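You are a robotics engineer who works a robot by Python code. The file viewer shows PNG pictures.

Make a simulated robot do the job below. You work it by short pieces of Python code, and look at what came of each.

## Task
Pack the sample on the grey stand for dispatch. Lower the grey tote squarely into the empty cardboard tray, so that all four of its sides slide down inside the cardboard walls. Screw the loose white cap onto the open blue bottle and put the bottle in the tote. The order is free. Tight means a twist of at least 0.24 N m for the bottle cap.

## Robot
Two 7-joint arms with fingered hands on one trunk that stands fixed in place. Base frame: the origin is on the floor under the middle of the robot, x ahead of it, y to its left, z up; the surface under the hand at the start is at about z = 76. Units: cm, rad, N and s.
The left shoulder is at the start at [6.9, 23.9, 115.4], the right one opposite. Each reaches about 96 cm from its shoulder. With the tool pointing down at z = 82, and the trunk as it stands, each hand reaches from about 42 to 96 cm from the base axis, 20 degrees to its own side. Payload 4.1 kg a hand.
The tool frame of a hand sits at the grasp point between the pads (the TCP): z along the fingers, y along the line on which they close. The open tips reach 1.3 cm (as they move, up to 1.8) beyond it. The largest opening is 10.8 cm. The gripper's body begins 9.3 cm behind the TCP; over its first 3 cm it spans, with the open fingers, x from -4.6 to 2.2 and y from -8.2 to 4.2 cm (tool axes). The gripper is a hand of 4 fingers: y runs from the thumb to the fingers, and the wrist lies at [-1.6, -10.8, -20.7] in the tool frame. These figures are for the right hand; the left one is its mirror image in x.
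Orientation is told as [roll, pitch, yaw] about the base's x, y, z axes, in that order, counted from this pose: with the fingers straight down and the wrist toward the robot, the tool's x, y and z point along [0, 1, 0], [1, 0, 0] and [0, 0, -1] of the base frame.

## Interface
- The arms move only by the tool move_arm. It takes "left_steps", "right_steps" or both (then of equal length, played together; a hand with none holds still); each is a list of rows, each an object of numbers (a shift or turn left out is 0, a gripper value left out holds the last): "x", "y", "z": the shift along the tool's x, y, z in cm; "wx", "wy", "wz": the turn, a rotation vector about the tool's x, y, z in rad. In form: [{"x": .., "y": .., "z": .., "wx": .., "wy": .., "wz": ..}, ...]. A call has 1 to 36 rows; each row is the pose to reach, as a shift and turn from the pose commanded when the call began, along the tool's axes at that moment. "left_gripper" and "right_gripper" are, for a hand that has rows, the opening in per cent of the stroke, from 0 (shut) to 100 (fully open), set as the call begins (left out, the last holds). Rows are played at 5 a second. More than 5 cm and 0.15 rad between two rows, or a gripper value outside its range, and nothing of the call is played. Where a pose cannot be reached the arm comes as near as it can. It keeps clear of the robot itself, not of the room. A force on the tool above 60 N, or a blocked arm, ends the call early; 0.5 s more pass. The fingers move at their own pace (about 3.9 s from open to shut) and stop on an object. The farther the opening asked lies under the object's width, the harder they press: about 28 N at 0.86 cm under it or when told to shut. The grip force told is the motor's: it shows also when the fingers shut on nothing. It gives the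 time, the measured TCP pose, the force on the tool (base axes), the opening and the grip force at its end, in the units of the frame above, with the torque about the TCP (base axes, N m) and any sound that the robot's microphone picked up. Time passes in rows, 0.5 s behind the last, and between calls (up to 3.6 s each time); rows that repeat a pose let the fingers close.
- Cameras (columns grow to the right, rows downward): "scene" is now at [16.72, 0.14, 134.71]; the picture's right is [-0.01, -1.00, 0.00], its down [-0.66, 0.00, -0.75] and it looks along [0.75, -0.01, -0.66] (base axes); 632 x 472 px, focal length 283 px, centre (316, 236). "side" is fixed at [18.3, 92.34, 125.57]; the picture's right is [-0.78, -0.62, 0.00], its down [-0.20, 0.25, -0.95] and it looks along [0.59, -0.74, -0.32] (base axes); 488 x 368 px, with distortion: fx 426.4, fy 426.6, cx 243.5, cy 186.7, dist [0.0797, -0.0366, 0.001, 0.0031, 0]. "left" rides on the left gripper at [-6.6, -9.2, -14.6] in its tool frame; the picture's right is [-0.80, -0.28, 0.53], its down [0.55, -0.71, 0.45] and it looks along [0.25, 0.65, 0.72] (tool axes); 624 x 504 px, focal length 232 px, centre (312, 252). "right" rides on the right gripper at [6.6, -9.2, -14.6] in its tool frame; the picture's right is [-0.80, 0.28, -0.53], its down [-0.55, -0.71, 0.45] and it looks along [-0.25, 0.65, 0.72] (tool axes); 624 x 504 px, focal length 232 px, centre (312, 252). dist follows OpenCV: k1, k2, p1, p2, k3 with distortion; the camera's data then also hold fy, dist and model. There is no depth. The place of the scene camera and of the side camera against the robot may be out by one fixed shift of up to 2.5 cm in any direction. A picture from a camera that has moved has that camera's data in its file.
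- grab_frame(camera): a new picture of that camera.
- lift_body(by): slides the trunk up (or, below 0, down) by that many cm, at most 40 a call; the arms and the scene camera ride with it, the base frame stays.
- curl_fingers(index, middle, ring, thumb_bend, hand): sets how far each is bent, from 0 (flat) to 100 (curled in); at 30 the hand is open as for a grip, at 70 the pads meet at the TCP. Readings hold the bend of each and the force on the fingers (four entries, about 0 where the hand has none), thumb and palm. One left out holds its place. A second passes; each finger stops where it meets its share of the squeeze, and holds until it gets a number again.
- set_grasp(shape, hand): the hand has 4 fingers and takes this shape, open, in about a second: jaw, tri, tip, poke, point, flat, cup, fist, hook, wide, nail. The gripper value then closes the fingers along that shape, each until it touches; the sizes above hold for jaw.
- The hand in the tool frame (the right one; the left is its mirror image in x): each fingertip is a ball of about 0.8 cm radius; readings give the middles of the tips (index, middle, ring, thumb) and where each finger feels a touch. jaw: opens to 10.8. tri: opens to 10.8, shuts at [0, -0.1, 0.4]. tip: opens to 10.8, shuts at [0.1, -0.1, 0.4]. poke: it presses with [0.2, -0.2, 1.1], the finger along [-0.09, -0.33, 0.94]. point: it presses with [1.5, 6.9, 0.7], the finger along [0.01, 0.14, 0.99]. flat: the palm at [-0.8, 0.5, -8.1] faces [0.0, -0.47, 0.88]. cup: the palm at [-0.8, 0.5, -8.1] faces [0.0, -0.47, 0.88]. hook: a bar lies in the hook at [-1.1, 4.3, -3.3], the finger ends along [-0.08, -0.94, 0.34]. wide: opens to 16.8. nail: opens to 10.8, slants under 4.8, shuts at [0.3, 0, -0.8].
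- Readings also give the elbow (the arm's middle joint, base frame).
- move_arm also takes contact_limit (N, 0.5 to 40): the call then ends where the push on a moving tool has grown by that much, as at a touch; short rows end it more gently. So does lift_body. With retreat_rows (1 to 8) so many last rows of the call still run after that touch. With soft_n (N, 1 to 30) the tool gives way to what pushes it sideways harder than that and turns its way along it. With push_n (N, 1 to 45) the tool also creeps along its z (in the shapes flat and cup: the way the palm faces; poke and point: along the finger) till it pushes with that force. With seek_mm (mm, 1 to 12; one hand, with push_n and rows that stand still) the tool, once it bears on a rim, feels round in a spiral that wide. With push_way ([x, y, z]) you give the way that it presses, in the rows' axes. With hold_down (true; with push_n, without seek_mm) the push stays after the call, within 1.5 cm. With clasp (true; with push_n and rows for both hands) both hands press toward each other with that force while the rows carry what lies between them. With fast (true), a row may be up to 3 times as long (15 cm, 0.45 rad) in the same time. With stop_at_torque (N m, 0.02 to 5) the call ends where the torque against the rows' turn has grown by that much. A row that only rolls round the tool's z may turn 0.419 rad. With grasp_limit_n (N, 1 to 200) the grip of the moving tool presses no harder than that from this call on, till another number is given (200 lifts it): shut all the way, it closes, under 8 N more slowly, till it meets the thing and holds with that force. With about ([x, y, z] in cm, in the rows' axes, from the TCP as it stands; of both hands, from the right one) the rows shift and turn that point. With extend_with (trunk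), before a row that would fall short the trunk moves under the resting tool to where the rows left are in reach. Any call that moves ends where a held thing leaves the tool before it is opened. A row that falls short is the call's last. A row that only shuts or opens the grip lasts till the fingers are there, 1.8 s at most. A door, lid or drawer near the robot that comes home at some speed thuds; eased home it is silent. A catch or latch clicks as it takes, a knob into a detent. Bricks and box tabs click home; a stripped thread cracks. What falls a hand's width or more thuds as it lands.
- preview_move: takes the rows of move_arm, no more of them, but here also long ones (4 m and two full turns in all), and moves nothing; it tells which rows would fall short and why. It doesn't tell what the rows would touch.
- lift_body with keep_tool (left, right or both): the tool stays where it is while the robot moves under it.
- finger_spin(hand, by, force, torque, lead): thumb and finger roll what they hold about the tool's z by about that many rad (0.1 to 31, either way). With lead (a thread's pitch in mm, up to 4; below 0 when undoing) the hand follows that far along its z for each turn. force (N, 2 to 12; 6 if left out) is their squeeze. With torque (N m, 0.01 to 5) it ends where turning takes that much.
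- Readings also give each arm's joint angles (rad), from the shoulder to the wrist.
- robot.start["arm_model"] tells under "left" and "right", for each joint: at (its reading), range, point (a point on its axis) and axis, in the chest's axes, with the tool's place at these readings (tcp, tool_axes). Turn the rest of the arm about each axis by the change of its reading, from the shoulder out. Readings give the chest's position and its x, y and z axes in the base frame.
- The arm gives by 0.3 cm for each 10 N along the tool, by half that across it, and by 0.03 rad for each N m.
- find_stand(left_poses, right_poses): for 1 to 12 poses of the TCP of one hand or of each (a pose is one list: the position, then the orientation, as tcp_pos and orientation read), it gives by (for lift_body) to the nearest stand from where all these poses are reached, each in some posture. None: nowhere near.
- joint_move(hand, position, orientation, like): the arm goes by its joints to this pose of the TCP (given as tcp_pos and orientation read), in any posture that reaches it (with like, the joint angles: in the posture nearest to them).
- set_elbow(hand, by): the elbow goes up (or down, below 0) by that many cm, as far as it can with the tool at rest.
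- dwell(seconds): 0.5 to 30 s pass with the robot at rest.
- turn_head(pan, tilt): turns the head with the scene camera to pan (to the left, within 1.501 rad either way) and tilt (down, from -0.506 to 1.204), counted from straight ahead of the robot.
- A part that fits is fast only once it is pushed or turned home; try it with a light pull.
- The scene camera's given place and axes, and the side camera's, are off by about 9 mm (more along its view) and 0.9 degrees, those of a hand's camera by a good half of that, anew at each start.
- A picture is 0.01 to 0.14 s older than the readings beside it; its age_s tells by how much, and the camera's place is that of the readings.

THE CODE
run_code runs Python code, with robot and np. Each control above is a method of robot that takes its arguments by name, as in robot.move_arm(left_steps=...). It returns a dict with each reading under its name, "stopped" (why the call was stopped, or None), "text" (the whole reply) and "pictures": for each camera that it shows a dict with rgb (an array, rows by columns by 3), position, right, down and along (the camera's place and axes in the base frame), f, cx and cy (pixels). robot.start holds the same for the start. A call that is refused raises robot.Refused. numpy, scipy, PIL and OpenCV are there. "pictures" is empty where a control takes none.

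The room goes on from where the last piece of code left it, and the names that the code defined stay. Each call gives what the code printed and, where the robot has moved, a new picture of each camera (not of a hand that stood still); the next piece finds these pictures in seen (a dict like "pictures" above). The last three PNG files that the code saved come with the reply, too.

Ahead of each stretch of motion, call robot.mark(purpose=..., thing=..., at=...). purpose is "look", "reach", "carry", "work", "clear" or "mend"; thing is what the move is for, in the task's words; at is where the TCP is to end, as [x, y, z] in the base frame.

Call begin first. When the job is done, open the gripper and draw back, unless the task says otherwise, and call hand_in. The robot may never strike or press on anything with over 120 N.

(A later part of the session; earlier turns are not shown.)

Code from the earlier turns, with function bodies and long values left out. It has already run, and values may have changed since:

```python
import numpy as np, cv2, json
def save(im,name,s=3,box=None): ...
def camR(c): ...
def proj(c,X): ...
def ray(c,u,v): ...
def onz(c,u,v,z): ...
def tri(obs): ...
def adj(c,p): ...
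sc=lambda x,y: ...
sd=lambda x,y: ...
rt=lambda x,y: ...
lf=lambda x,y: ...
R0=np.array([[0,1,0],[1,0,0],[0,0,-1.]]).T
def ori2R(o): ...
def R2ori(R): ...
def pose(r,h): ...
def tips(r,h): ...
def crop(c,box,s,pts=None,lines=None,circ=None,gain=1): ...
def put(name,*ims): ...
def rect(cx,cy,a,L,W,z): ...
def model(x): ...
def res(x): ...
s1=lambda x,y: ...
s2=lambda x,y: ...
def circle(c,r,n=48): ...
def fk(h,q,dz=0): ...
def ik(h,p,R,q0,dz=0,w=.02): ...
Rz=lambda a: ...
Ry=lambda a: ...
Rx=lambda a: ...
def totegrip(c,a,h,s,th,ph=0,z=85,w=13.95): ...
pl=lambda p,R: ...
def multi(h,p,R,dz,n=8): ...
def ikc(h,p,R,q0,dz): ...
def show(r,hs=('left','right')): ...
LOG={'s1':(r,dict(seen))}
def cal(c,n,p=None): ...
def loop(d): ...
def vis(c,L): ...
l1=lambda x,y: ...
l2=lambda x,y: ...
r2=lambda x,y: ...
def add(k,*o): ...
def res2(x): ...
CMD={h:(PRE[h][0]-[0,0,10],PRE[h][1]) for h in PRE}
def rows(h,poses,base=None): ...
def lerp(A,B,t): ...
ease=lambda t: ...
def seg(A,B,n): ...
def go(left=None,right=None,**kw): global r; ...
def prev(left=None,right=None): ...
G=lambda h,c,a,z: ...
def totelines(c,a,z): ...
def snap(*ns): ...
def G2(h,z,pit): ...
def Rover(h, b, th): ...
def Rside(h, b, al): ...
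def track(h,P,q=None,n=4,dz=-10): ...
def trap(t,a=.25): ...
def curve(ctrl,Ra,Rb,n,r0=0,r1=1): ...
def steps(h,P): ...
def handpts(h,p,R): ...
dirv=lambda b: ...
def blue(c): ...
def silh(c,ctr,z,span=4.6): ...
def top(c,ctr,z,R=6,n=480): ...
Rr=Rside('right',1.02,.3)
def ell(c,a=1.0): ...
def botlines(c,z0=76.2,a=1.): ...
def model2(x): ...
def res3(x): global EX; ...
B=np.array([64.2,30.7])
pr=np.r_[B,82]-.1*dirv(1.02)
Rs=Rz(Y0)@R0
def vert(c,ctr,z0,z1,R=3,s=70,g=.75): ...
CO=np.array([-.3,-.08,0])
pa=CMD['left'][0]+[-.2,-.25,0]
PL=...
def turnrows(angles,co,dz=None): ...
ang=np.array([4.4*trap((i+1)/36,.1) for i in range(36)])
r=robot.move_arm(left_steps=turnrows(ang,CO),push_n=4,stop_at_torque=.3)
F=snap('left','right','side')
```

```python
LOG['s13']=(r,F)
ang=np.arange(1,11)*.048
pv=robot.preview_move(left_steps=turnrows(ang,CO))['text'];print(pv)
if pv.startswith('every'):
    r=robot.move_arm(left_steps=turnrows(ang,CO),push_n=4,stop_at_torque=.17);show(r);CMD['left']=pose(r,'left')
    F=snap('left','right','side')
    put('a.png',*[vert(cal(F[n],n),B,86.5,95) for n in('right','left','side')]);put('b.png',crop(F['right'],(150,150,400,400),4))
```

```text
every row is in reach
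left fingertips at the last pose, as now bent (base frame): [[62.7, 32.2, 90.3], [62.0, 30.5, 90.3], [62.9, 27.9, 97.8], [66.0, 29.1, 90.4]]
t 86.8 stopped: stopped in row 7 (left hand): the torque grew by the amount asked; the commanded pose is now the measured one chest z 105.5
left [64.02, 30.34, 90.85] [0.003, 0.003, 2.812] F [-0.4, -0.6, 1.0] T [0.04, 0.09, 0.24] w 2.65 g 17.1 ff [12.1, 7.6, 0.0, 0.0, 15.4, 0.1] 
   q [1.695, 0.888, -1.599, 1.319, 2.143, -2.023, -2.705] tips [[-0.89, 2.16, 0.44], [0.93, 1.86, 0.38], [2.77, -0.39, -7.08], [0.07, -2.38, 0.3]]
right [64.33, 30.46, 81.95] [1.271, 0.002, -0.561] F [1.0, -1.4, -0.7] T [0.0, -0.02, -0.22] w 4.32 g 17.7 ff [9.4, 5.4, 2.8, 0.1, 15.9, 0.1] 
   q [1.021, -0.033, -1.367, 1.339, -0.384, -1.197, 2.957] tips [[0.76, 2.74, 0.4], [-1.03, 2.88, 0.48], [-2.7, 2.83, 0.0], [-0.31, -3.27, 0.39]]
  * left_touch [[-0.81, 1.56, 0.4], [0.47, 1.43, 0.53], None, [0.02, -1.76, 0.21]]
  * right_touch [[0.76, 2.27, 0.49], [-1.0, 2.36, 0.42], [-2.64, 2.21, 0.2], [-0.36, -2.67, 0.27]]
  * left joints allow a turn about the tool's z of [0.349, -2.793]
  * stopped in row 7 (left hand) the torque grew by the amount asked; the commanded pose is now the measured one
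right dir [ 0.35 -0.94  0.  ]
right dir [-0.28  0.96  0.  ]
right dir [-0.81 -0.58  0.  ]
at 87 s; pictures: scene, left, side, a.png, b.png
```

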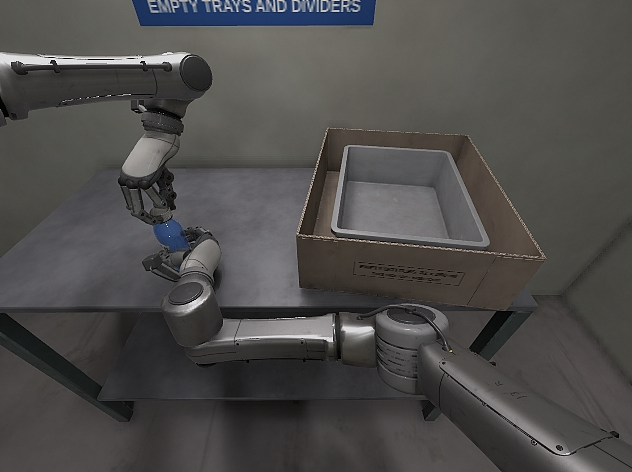

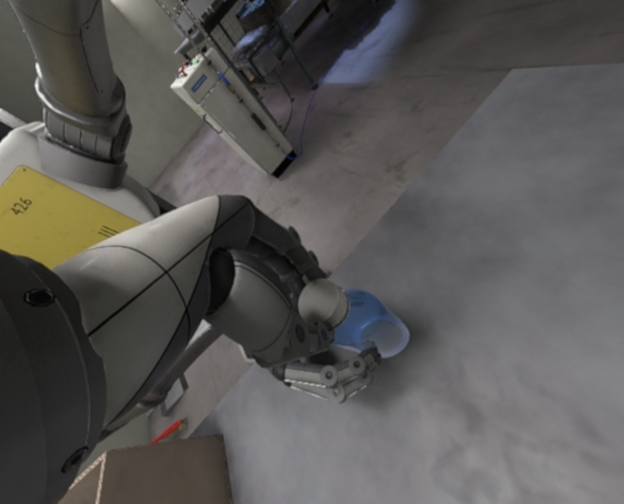

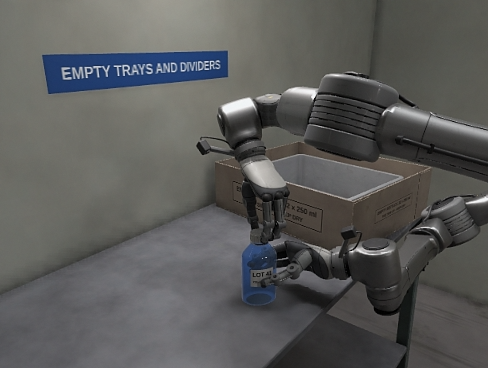

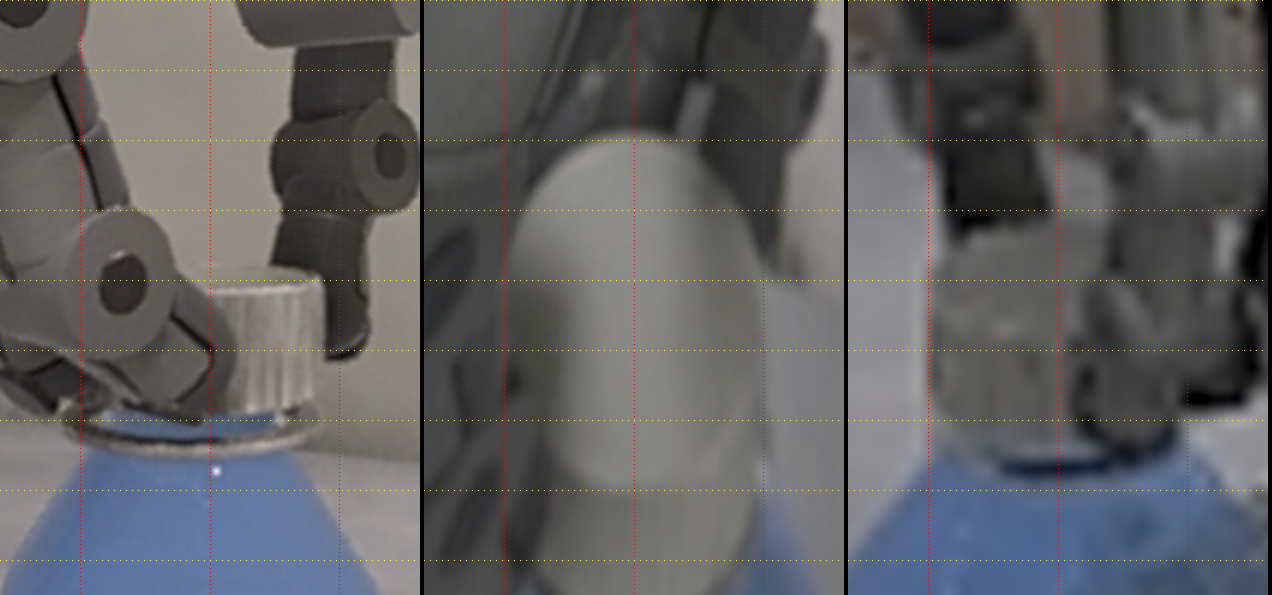

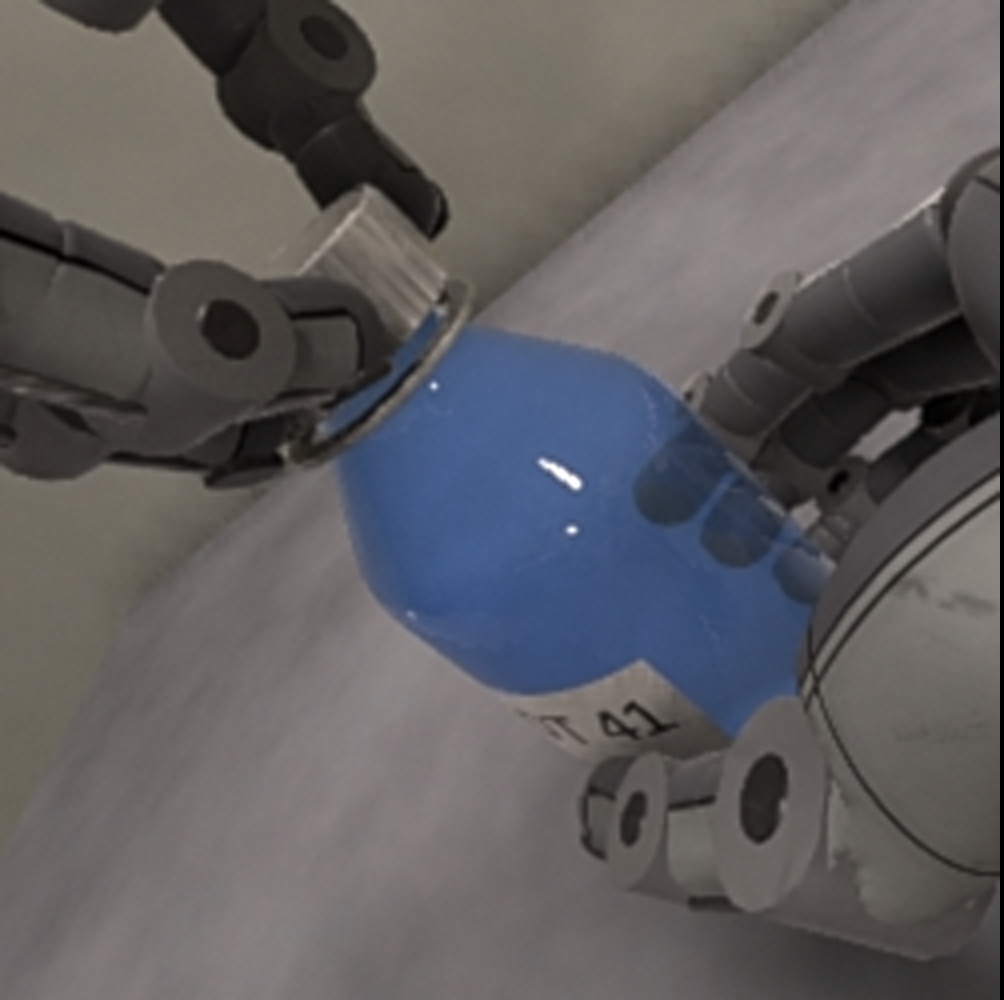

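```python
LOG['s14']=(r,F)
g=robot.grab_frame(camera='left');print({k:g[k] for k in g if 'torque' in k or k=='time_s'})
ang=np.arange(1,7)*.025
r=robot.move_arm(left_steps=turnrows(ang,CO),push_n=3,stop_at_torque=.35);show(r);CMD['left']=pose(r,'left')
F=snap('left','right','side')
put('a.png',crop(g['pictures']['left'],(285,265,365,345),8,gain=1.7),crop(F['left'],(285,265,365,345),8,gain=1.7));put('b.png',crop(F['right'],(150,150,400,400),4))
```

```text
{}
t 88.5 stopped: None chest z 105.51
left [63.97, 30.3, 90.85] [0.005, 0.003, 2.664] F [-1.4, -0.9, 4.1] T [0.06, 0.09, 0.13] w 2.6 g 17.3 ff [13.2, 5.1, 0.0, 0.1, 13.1, 0.1] 
   q [1.698, 0.894, -1.602, 1.379, 2.077, -2.028, -2.812] tips [[-0.89, 2.16, 0.44], [0.92, 1.55, 0.43], [2.77, -0.39, -7.08], [0.04, -2.32, 0.29]]
right [64.35, 30.48, 81.97] [1.271, 0.002, -0.561] F [3.1, 1.6, 1.2] T [-0.08, -0.03, -0.18] w 4.27 g 18.2 ff [9.8, 5.4, 3.1, 0.0, 16.0, 0.0] 
   q [1.021, -0.033, -1.367, 1.335, -0.384, -1.196, 2.957] tips [[0.76, 2.74, 0.4], [-1.03, 2.88, 0.48], [-2.7, 2.83, 0.0], [-0.31, -3.27, 0.39]]
  * left_touch [[-0.96, 1.61, 0.43], [0.48, 1.27, 0.46], None, [-0.11, -1.86, 0.16]]
  * right_touch [[0.69, 2.35, 0.39], [-1.04, 2.49, 0.38], [-2.6, 2.31, 0.21], [-0.24, -2.71, 0.37]]
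  * left joints allow a turn about the tool's z of [0.175, -2.967]
at 89 s; pictures: scene, left, side, a.png, b.png
```

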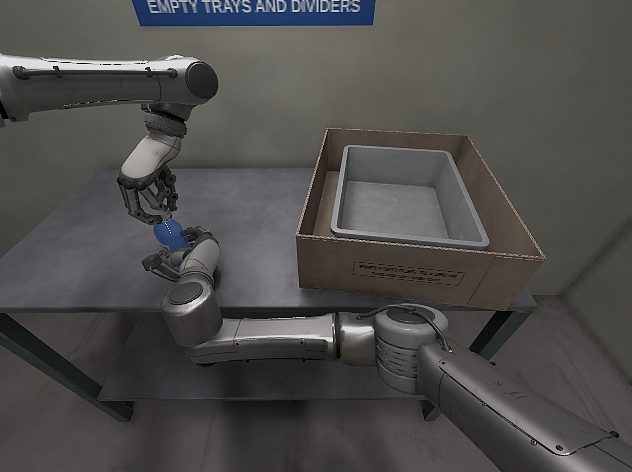

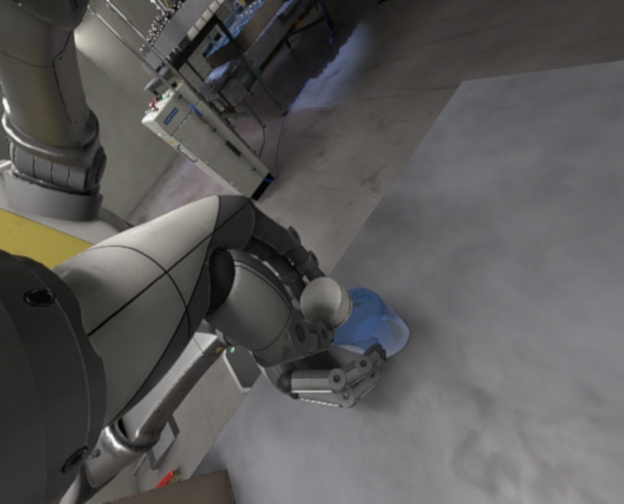

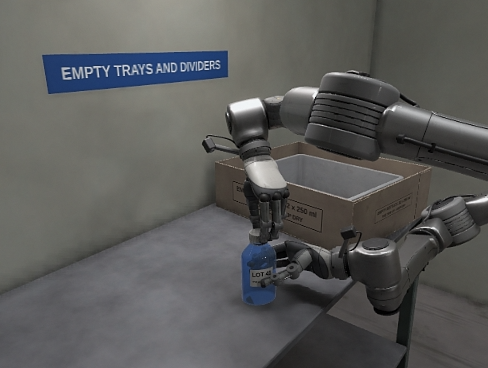

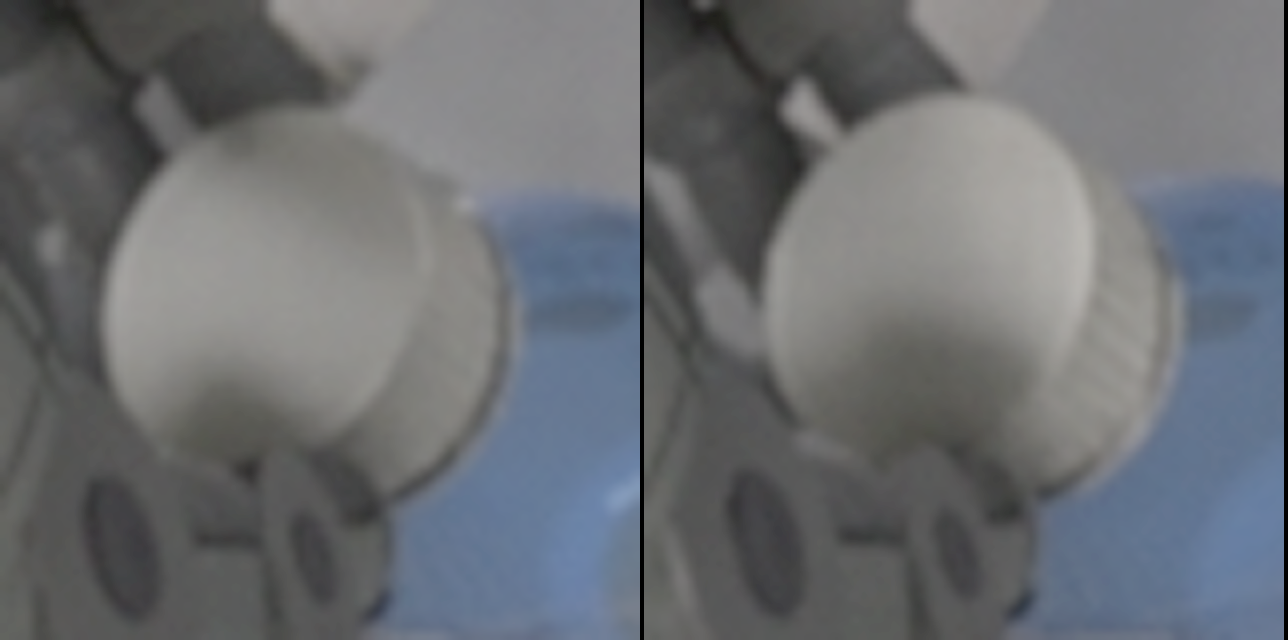

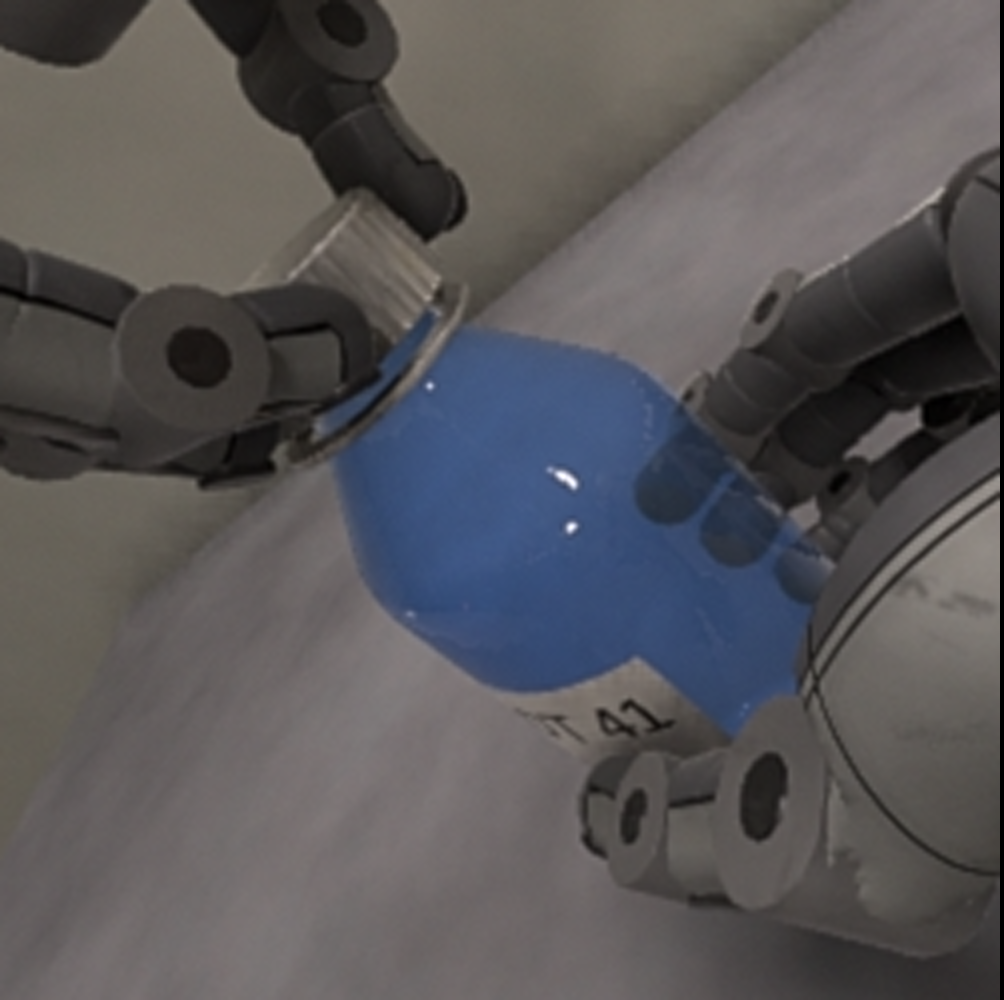

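```python
LOG['s15']=(r,F);print([l for l in r['text'].split('\n') if 'sound' in l or 'hear' in l])
p,R=pose(r,'left');ct=onz(cal(F['left'],'left'),285+(930-644)/8,265+277/8,91.03);print(ct,R.T@(ct-p))
d=R.T@(np.r_[64.22,30.68,90.85]-p);print(d)
TW=-2.5
rw=[dict(x=float(d[0]*k),y=float(d[1]*k),z=0.) for k in(0,0,.5,1)]+[dict(x=float(d[0]),y=float(d[1]),z=0.,wz=float(TW*trap((i+1)/14))) for i in range(14)]
pv=robot.preview_move(left_steps=rw)['text'];print(pv)
if pv.startswith('every'):
    robot.mark(purpose='reach',thing='white cap',at=[64.2,30.7,90.8])
    r=robot.move_arm(left_steps=rw,left_gripper=50);show(r);CMD['left']=pose(r,'left')
    F=snap('left','right','side');LOG['s16']=(r,F)
    put('a.png',*[vert(cal(F[n],n),B,86.5,95) for n in('right','left','side')],top(cal(F['left'],'left'),B,91.03,3))
```

```text
[]
[64.349 30.788 91.03 ] [-0.606 -0.113 -0.183]
[-0.452 -0.047 -0.002]
every row is in reach
left fingertips at the last pose, as now bent (base frame): [[64.2, 28.4, 90.3], [65.7, 29.7, 90.3], [66.4, 32.3, 97.8], [63.3, 32.8, 90.4]]
t 94.5 stopped: None chest z 105.5
left [64.19, 30.72, 90.7] [0.0, -0.006, -1.131] F [0.5, 0.2, 0.3] T [0.0, 0.04, 0.03] w 5.51 g 0.1 ff [0.0, 0.1, 0.1, 0.0, 0.0, 0.1] 
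   q [1.808, 1.368, -1.827, 1.759, 2.335, -0.775, -0.721] tips [[-0.87, 3.52, 0.49], [1.03, 3.52, 0.44], [2.68, -0.65, -6.04], [0.31, -3.63, 0.2]]
right [64.31, 30.46, 81.94] [1.273, 0.002, -0.554] F [0.8, -0.1, -0.6] T [0.02, 0.03, -0.03] w 4.27 g 18.4 ff [8.7, 4.8, 2.3, 0.0, 16.2, 0.0] 
   q [1.019, -0.028, -1.367, 1.342, -0.384, -1.189, 2.957] tips [[0.95, 2.72, 0.43], [-0.85, 2.92, 0.41], [-2.7, 2.83, 0.0], [-0.31, -3.27, 0.39]]
  * right_touch [[0.86, 2.33, 0.42], [-0.9, 2.41, 0.36], [-2.62, 2.21, 0.26], [-0.24, -2.76, 0.33]]
  * left joints allow a turn about the tool's z of [2.618, -0.349]
right dir [ 0.36 -0.93  0.  ]
right dir [-0.5  -0.87  0.  ]
right dir [-0.81 -0.58  0.  ]
at 94 s; pictures: scene, left, side, a.png
```

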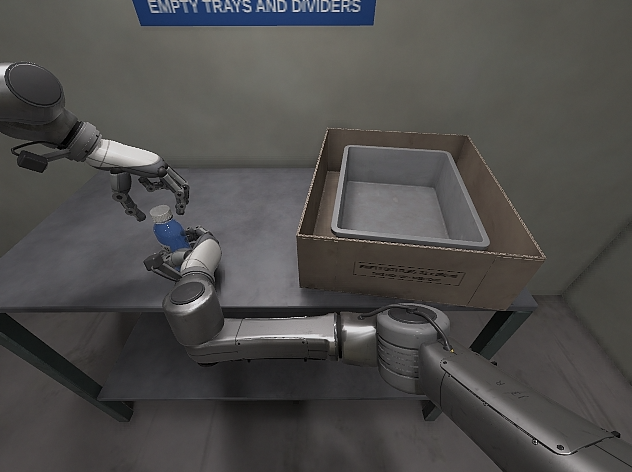

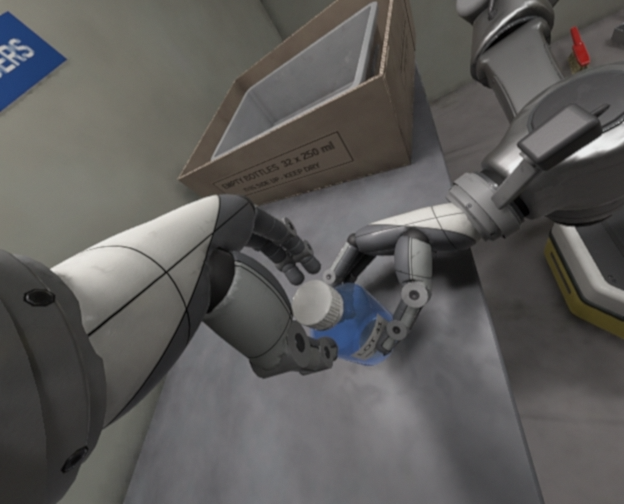

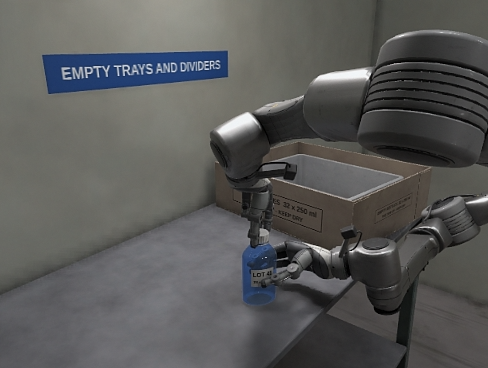

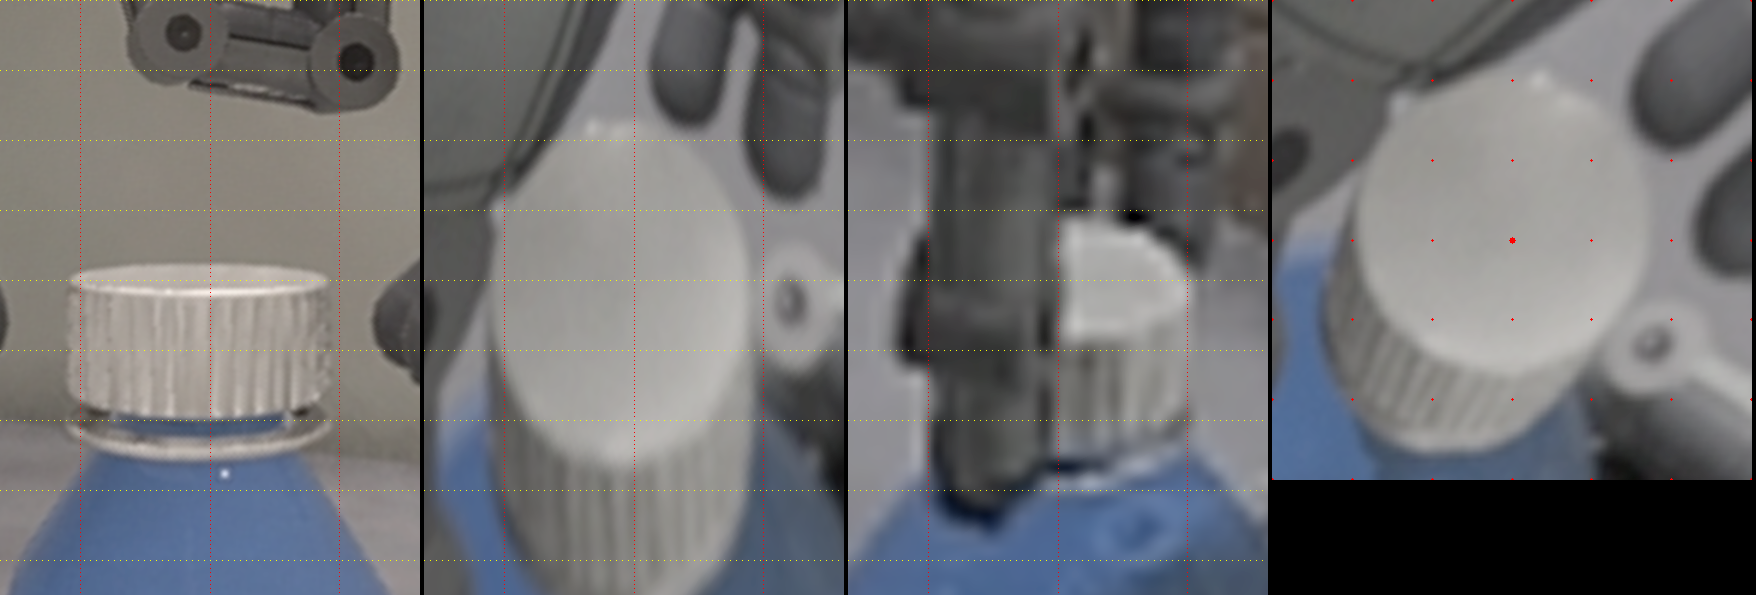

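```python
robot.mark(purpose='work',thing='white cap',at=[64.2,30.7,90.7])
r=robot.move_arm(left_steps=[dict(x=0.)]*3,left_gripper=0,grasp_limit_n=200);show(r)
Fa=snap('left','right')
CO=np.array([.1,.05,0])
r=robot.move_arm(left_steps=turnrows(np.arange(1,15)*.045,CO),push_n=3,stop_at_torque=.35);show(r);CMD['left']=pose(r,'left')
F=snap('left','right','side');LOG['s17']=(r,F)
put('a.png',crop(Fa['left'],(275,250,365,350),8,gain=1.5),crop(F['left'],(275,250,365,350),8,gain=1.5));put('b.png',*[vert(cal(f['right'],'right'),B,86.5,94,4,100) for f in(Fa,F)])
```

```text
t 96.8 stopped: None chest z 105.5
left [64.17, 30.72, 90.67] [0.0, -0.005, -1.133] F [-0.1, -0.4, 0.5] T [-0.02, 0.0, 0.0] w 2.66 g 19.3 ff [11.2, 7.6, 0.0, 0.0, 19.1, 0.0] 
   q [1.806, 1.368, -1.827, 1.758, 2.337, -0.775, -0.724] tips [[-0.99, 2.13, 0.49], [1.06, 1.99, 0.43], [2.68, -0.55, -7.0], [0.13, -2.31, 0.32]]
right [64.28, 30.46, 81.96] [1.273, 0.001, -0.554] F [-0.5, 1.0, 1.5] T [-0.01, -0.01, 0.02] w 4.28 g 18.5 ff [8.6, 5.0, 2.2, 0.1, 16.2, 0.0] 
   q [1.019, -0.028, -1.367, 1.344, -0.384, -1.189, 2.957] tips [[0.95, 2.72, 0.43], [-1.02, 2.83, 0.37], [-2.7, 2.83, 0.0], [-0.31, -3.27, 0.39]]
  * left_mean force [0.27, -0.12, -0.09]
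  * left_touch [[-0.88, 1.61, 0.51], [0.63, 1.71, 0.41], None, [0.04, -1.76, 0.27]]
  * right_mean force [-0.28, -0.03, 0.76]
  * right_touch [[0.81, 2.34, 0.43], [-0.99, 2.29, 0.38], [-2.62, 2.09, 0.16], [-0.28, -2.82, 0.33]]
  * left joints allow a turn about the tool's z of [2.618, -0.349]
t 99.2 stopped: stopped in row 6 (left hand): the torque grew by the amount asked; the commanded pose is now the measured one chest z 105.45
left [64.27, 30.97, 90.67] [0.001, -0.013, -1.35] F [-0.4, 0.2, 1.4] T [0.0, 0.0, 0.24] w 2.46 g 28.5 ff [14.5, 14.4, 0.0, 0.0, 27.1, 0.0] 
   q [1.712, 1.33, -1.695, 1.641, 2.433, -0.96, -0.988] tips [[-0.9, 2.1, 0.4], [0.98, 1.96, 0.41], [2.75, -0.56, -7.09], [0.13, -2.31, 0.32]]
right [64.33, 30.44, 81.94] [1.271, 0.004, -0.572] F [0.3, 0.2, 1.6] T [-0.03, 0.0, -0.26] w 4.25 g 17.9 ff [9.1, 5.3, 2.9, 0.0, 16.5, 0.1] 
   q [1.018, -0.038, -1.363, 1.335, -0.384, -1.208, 2.955] tips [[0.95, 2.72, 0.43], [-1.02, 2.83, 0.37], [-2.67, 2.68, 0.0], [-0.31, -3.27, 0.39]]
  * left_touch [[-0.67, 1.73, 0.44], [0.91, 1.69, 0.39], None, [0.11, -1.91, 0.33]]
  * right_touch [[0.9, 2.38, 0.4], [-0.97, 2.41, 0.42], [-2.67, 2.11, 0.3], [-0.31, -2.79, 0.34]]
  * left joints allow a turn about the tool's z of [2.443, -0.698]
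  * stopped in row 6 (left hand) the torque grew by the amount asked; the commanded pose is now the measured one
right dir [ 0.36 -0.93  0.  ]
right dir [ 0.35 -0.94  0.  ]
at 99 s; pictures: scene, left, side, a.png, b.png
```

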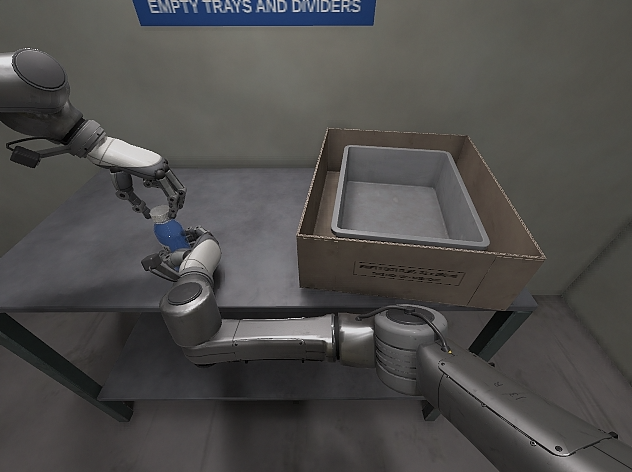

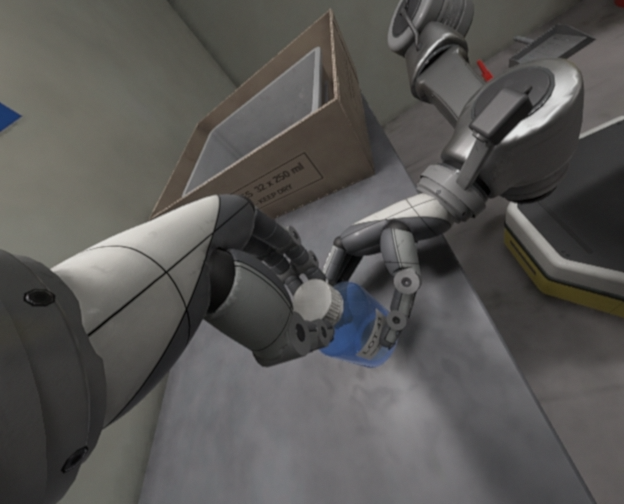

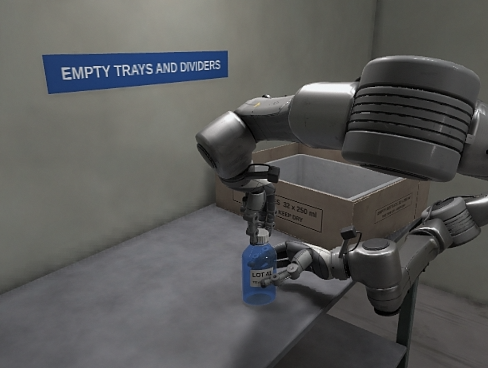

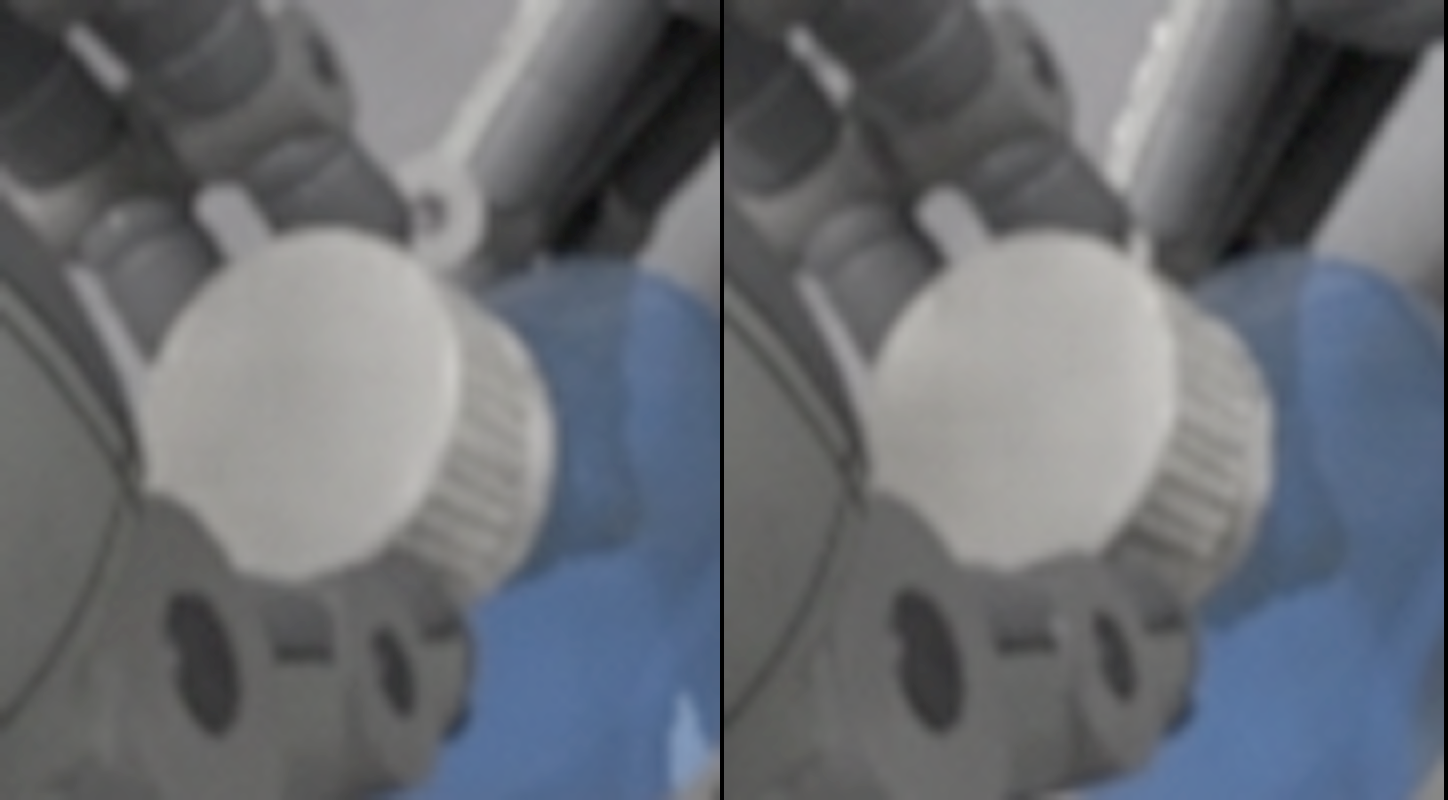

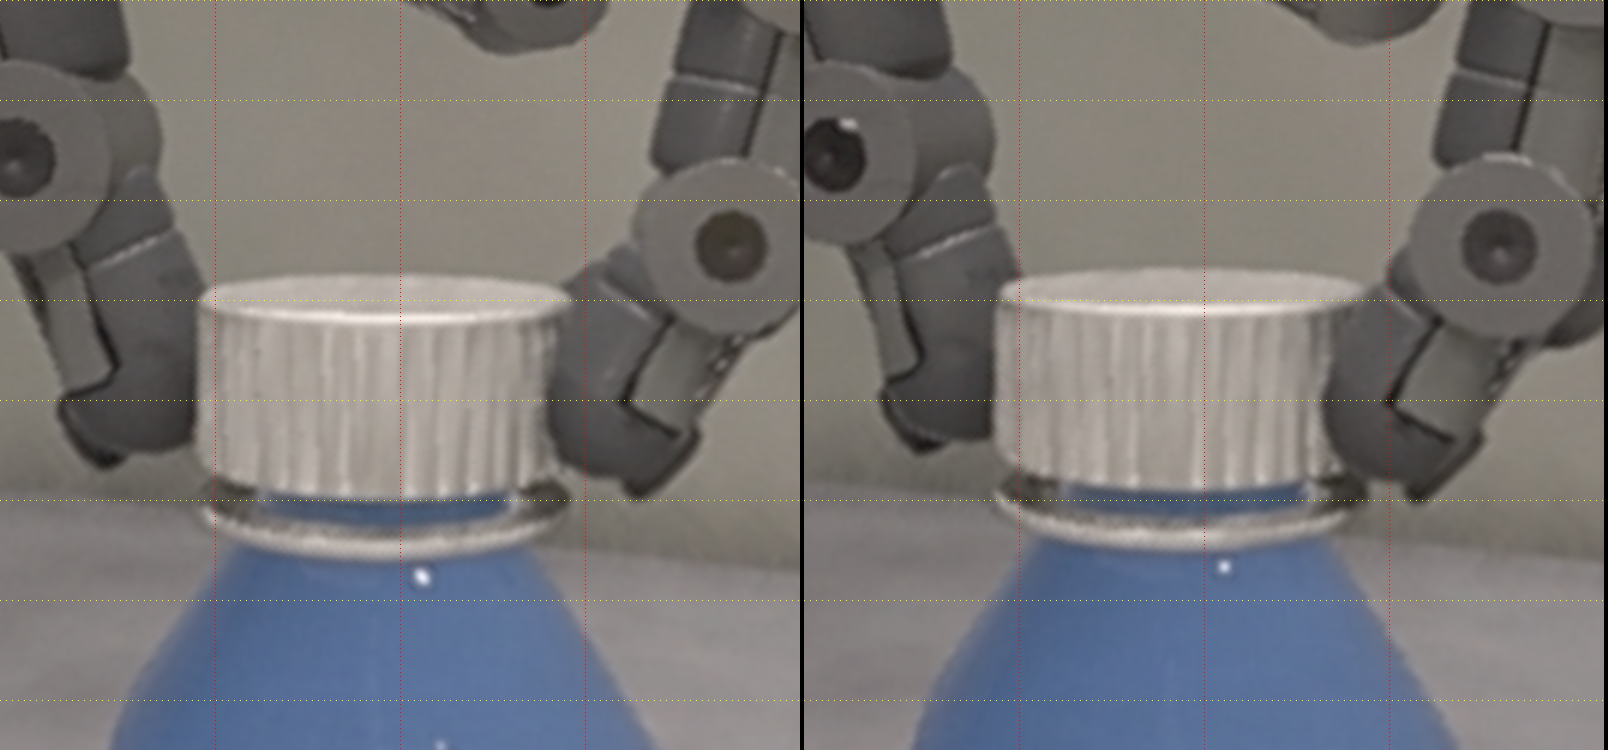

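```python
r=robot.move_arm(left_steps=turnrows(np.arange(1,7)*.018,CO),stop_at_torque=.3);show(r);CMD['left']=pose(r,'left')
Fb=snap('left','right','side');LOG['s18']=(r,Fb)
put('a.png',crop(F['left'],(275,250,365,350),8,gain=1.5),crop(Fb['left'],(275,250,365,350),8,gain=1.5));put('b.png',*[vert(cal(f['right'],'right'),B,80,93,4,90) for f in(F,Fb)])
```

```text
t 100.9 stopped: None chest z 105.45
left [64.28, 30.96, 90.66] [0.004, -0.006, -1.458] F [0.4, -1.2, 0.9] T [-0.04, -0.04, 0.36] w 2.46 g 27.9 ff [14.5, 14.5, 0.0, 0.0, 26.8, 0.0] 
   q [1.684, 1.304, -1.651, 1.59, 2.454, -1.045, -1.091] tips [[-0.93, 2.07, 0.51], [1.13, 2.03, 0.43], [2.75, -0.56, -7.09], [0.13, -2.31, 0.32]]
right [64.33, 30.4, 81.94] [1.272, 0.003, -0.576] F [-0.9, 0.2, 1.2] T [0.0, 0.03, -0.38] w 4.23 g 17.8 ff [9.3, 4.4, 3.1, 0.1, 16.8, 0.1] 
   q [1.018, -0.04, -1.363, 1.335, -0.384, -1.211, 2.955] tips [[0.85, 2.79, 0.46], [-1.01, 2.85, 0.4], [-2.67, 2.68, 0.0], [-0.31, -3.27, 0.39]]
  * left_touch [[-0.65, 1.74, 0.4], [0.86, 1.55, 0.37], None, [0.12, -1.76, 0.21]]
  * right_touch [[0.96, 2.33, 0.37], [-1.0, 2.34, 0.34], [-2.63, 2.23, 0.17], [-0.37, -2.76, 0.34]]
  * left joints allow a turn about the tool's z of [2.269, -0.698]
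right dir [ 0.35 -0.94  0.  ]
right dir [ 0.35 -0.94  0.  ]
at 101 s; pictures: scene, left, side, a.png, b.png
```

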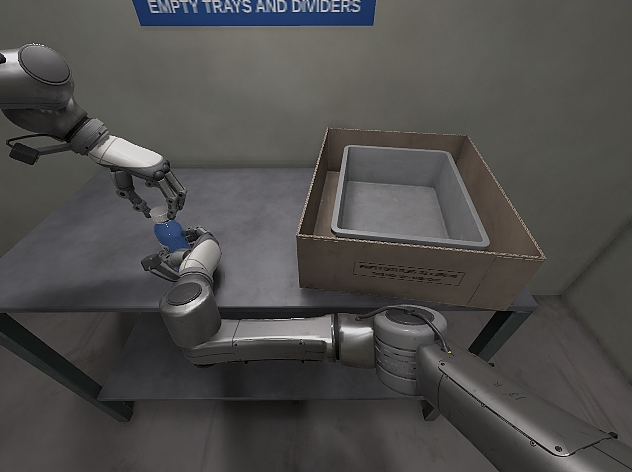

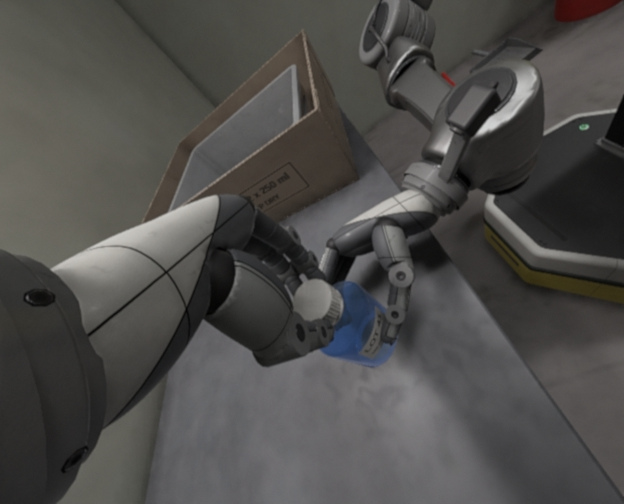

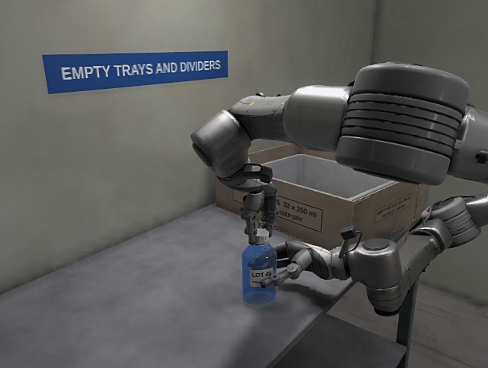

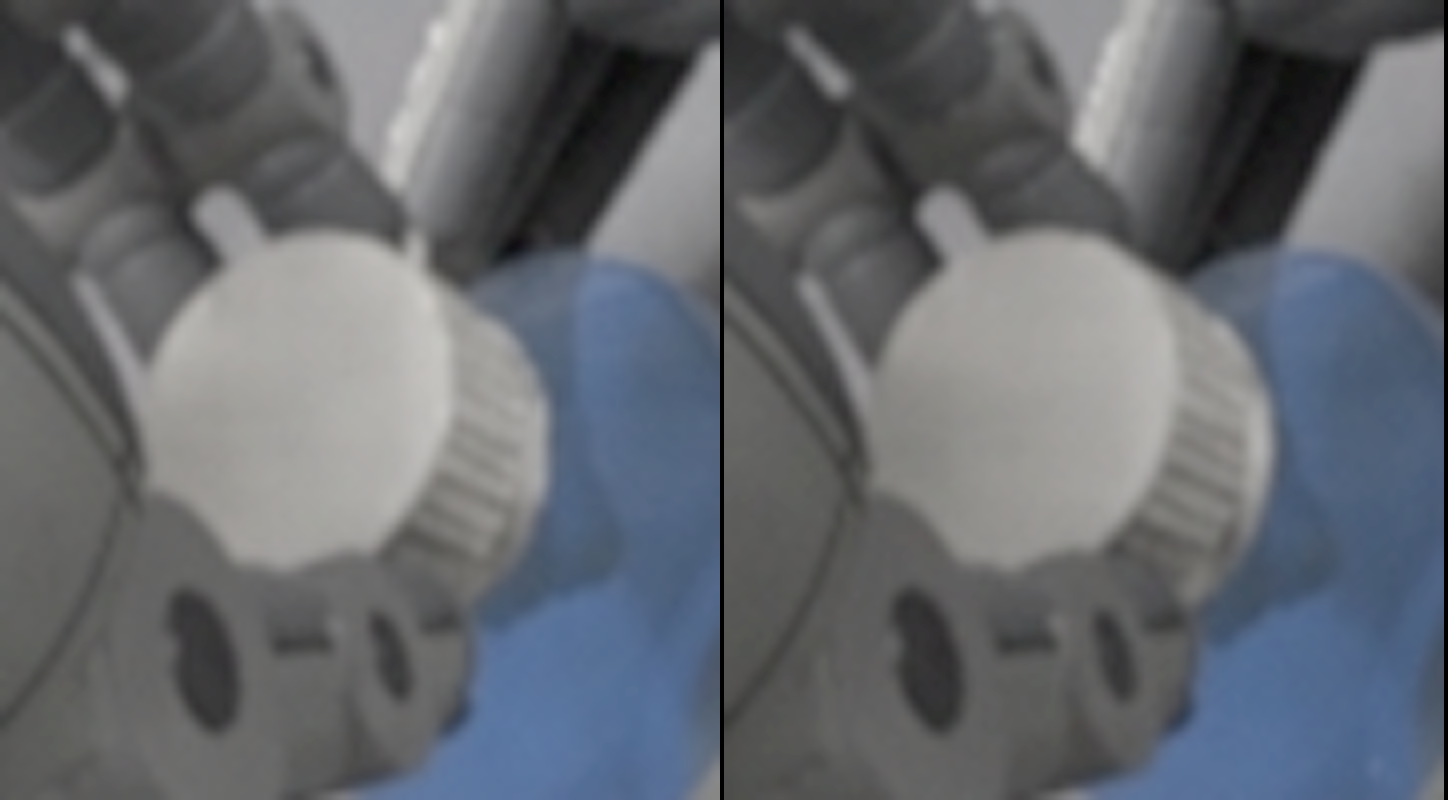

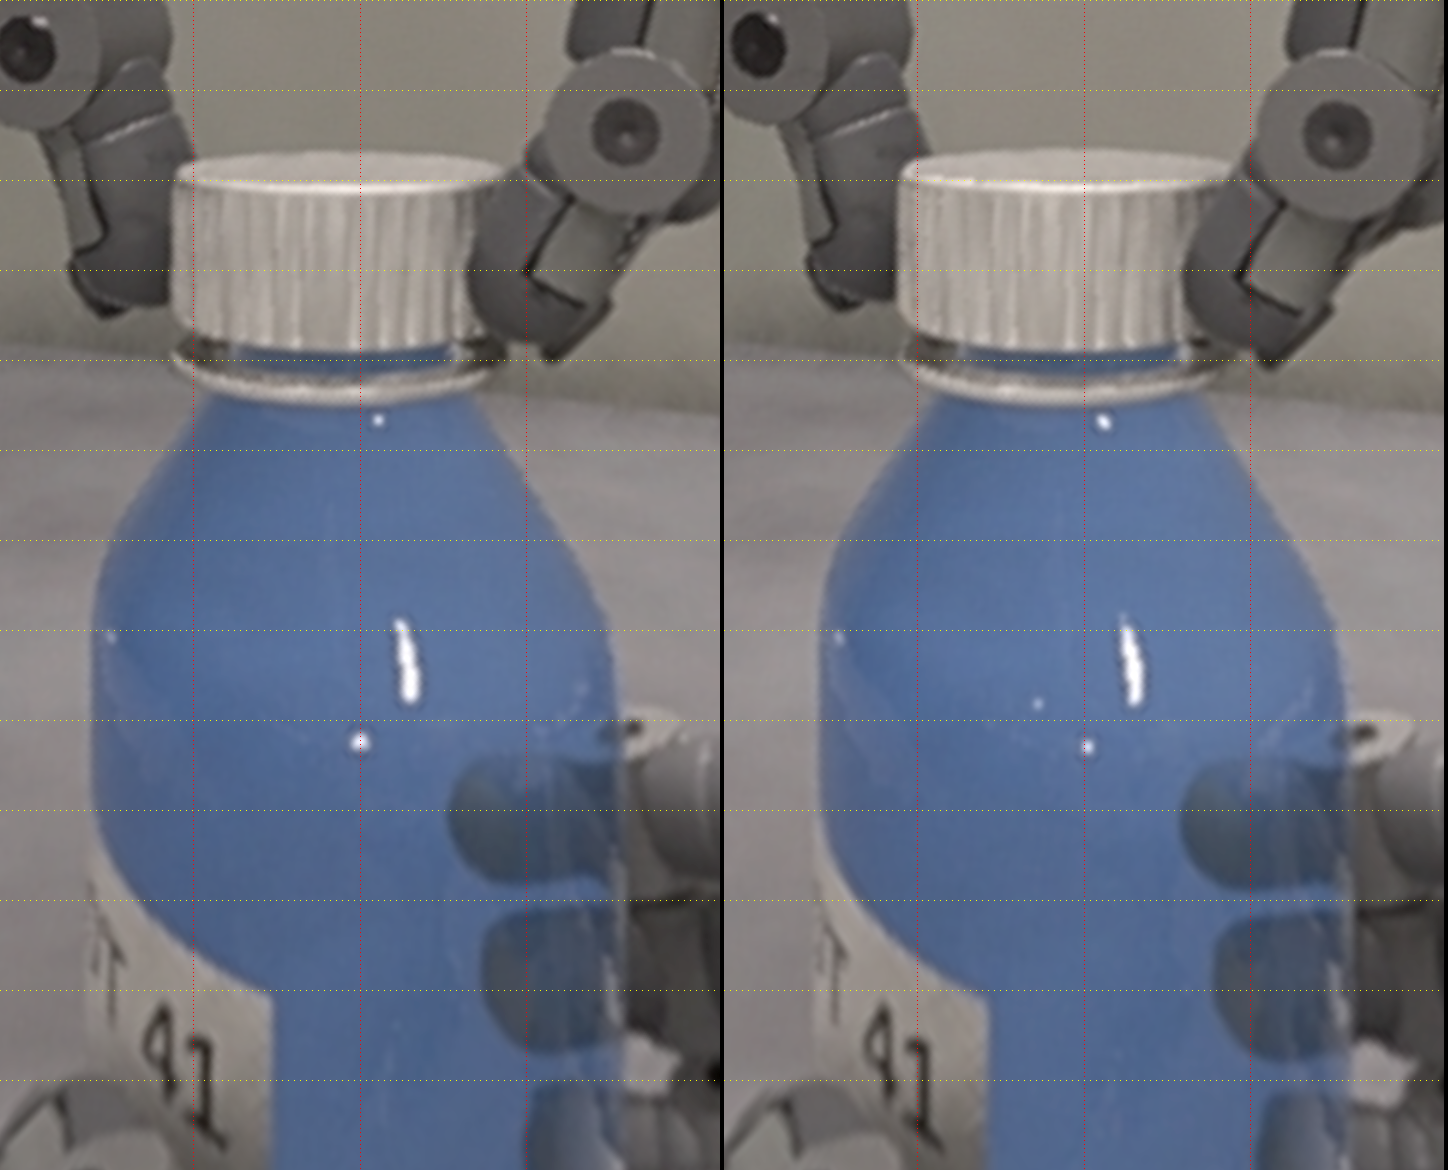

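```python
CMD['right']=(pr,Rr)
back=np.array([54.5,19.5,87.])
PR=[CMD['right']]*4+curve([pr,pr-8*Rr[:,2],back],Rr,Rr,10)
a=CMD['left'][0];dst=np.array([73.,-15.5,93.2]);Rd=Rz(-.7)@R0
PL=curve([a,a+[0,0,21],dst+[-3,14,18.5],dst+[0,0,18],dst],CMD['left'][1],Rd,34,.2,.85)
print([p[0].round(0) for p in PL[6:30]])
pv=robot.preview_move(right_steps=rows('right',PR))['text'];print(pv)
pv2=robot.preview_move(left_steps=rows('left',PL+[(dst-[0,0,2.5],Rd)]))['text'];print(pv2)
if pv.startswith('every') and pv2.startswith('every'):
    robot.mark(purpose='clear',thing='blue bottle',at=[float(v) for v in back])
    r=go(right=PR,right_gripper=82)
    if r['stopped'] is None:
        robot.mark(purpose='carry',thing='blue bottle',at=[73.,-15.5,91.4])
        r=go(left=PL)
```

```text
[array([64., 30., 99.]), array([ 65.,  29., 102.]), array([ 65.,  28., 104.]), array([ 65.,  27., 107.]), array([ 65.,  25., 109.]), array([ 66.,  22., 110.]), array([ 66.,  19., 111.]), array([ 67.,  16., 112.]), array([ 67.,  13., 112.]), array([ 68.,  11., 112.]), array([ 68.,   8., 112.]), array([ 69.,   5., 112.]), array([ 69.,   2., 112.]), array([ 70.,  -1., 112.]), array([ 71.,  -4., 112.]), array([ 71.,  -7., 111.]), array([ 72., -10., 111.]), array([ 72., -12., 110.]), array([ 73., -14., 107.]), array([ 73., -14., 104.]), array([ 73., -15., 102.]), array([ 73., -15.,  99.]), array([ 73., -15.,  98.]), array([ 73., -15.,  96.])]
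every row is in reach
right fingertips at the last pose, as now bent (base frame): [[57.2, 18.6, 87.6], [56.9, 18.1, 85.8], [56.4, 17.4, 84.3], [51.9, 21.4, 86.5]]
every row is in reach
left fingertips at the last pose, as now bent (base frame): [[73.3, -17.9, 90.2], [74.6, -16.3, 90.3], [73.7, -13.4, 97.8], [70.7, -14.2, 90.4]]
t 105.6 stopped: None chest z 105.41
right [54.53, 19.68, 86.89] [1.271, 0.003, -0.566] F [0.8, -0.5, -0.6] T [-0.01, 0.0, 0.0] w 8.86 g 0.0 ff [0.1, 0.1, 0.0, 0.0, 0.0, 0.0] 
   q [0.834, 0.168, -1.326, 1.953, -0.456, -1.508, 2.714] tips [[0.76, 5.2, 0.43], [-0.91, 5.2, 0.45], [-2.74, 5.18, 0.18], [-0.61, -5.26, 0.26]]
  * left_touch [[-0.75, 1.63, 0.44], [0.62, 1.61, 0.4], None, [0.01, -1.87, 0.21]]
  * right joints allow a turn about the tool's z of [1.047, -4.363]
t 113.7 stopped: None chest z 105.36
left [72.28, -15.84, 93.19] [0.002, 0.002, -0.714] F [0.3, 0.9, 0.5] T [0.01, 0.0, 0.01] w 2.49 g 19.3 ff [11.8, 8.8, 0.0, 0.0, 18.7, 0.0] 
   q [2.201, 0.262, -2.161, 1.325, 2.176, -0.394, 0.543] tips [[-0.92, 1.95, 0.46], [0.85, 2.0, 0.37], [2.75, -0.56, -7.09], [0.13, -2.43, 0.4]]
  * left_touch [[-0.85, 1.61, 0.39], [0.57, 1.54, 0.38], None, [0.02, -1.84, 0.21]]
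  * left joints allow a turn about the tool's z of [0.873, 0.0]
at 114 s; pictures: scene, right, left, side
```

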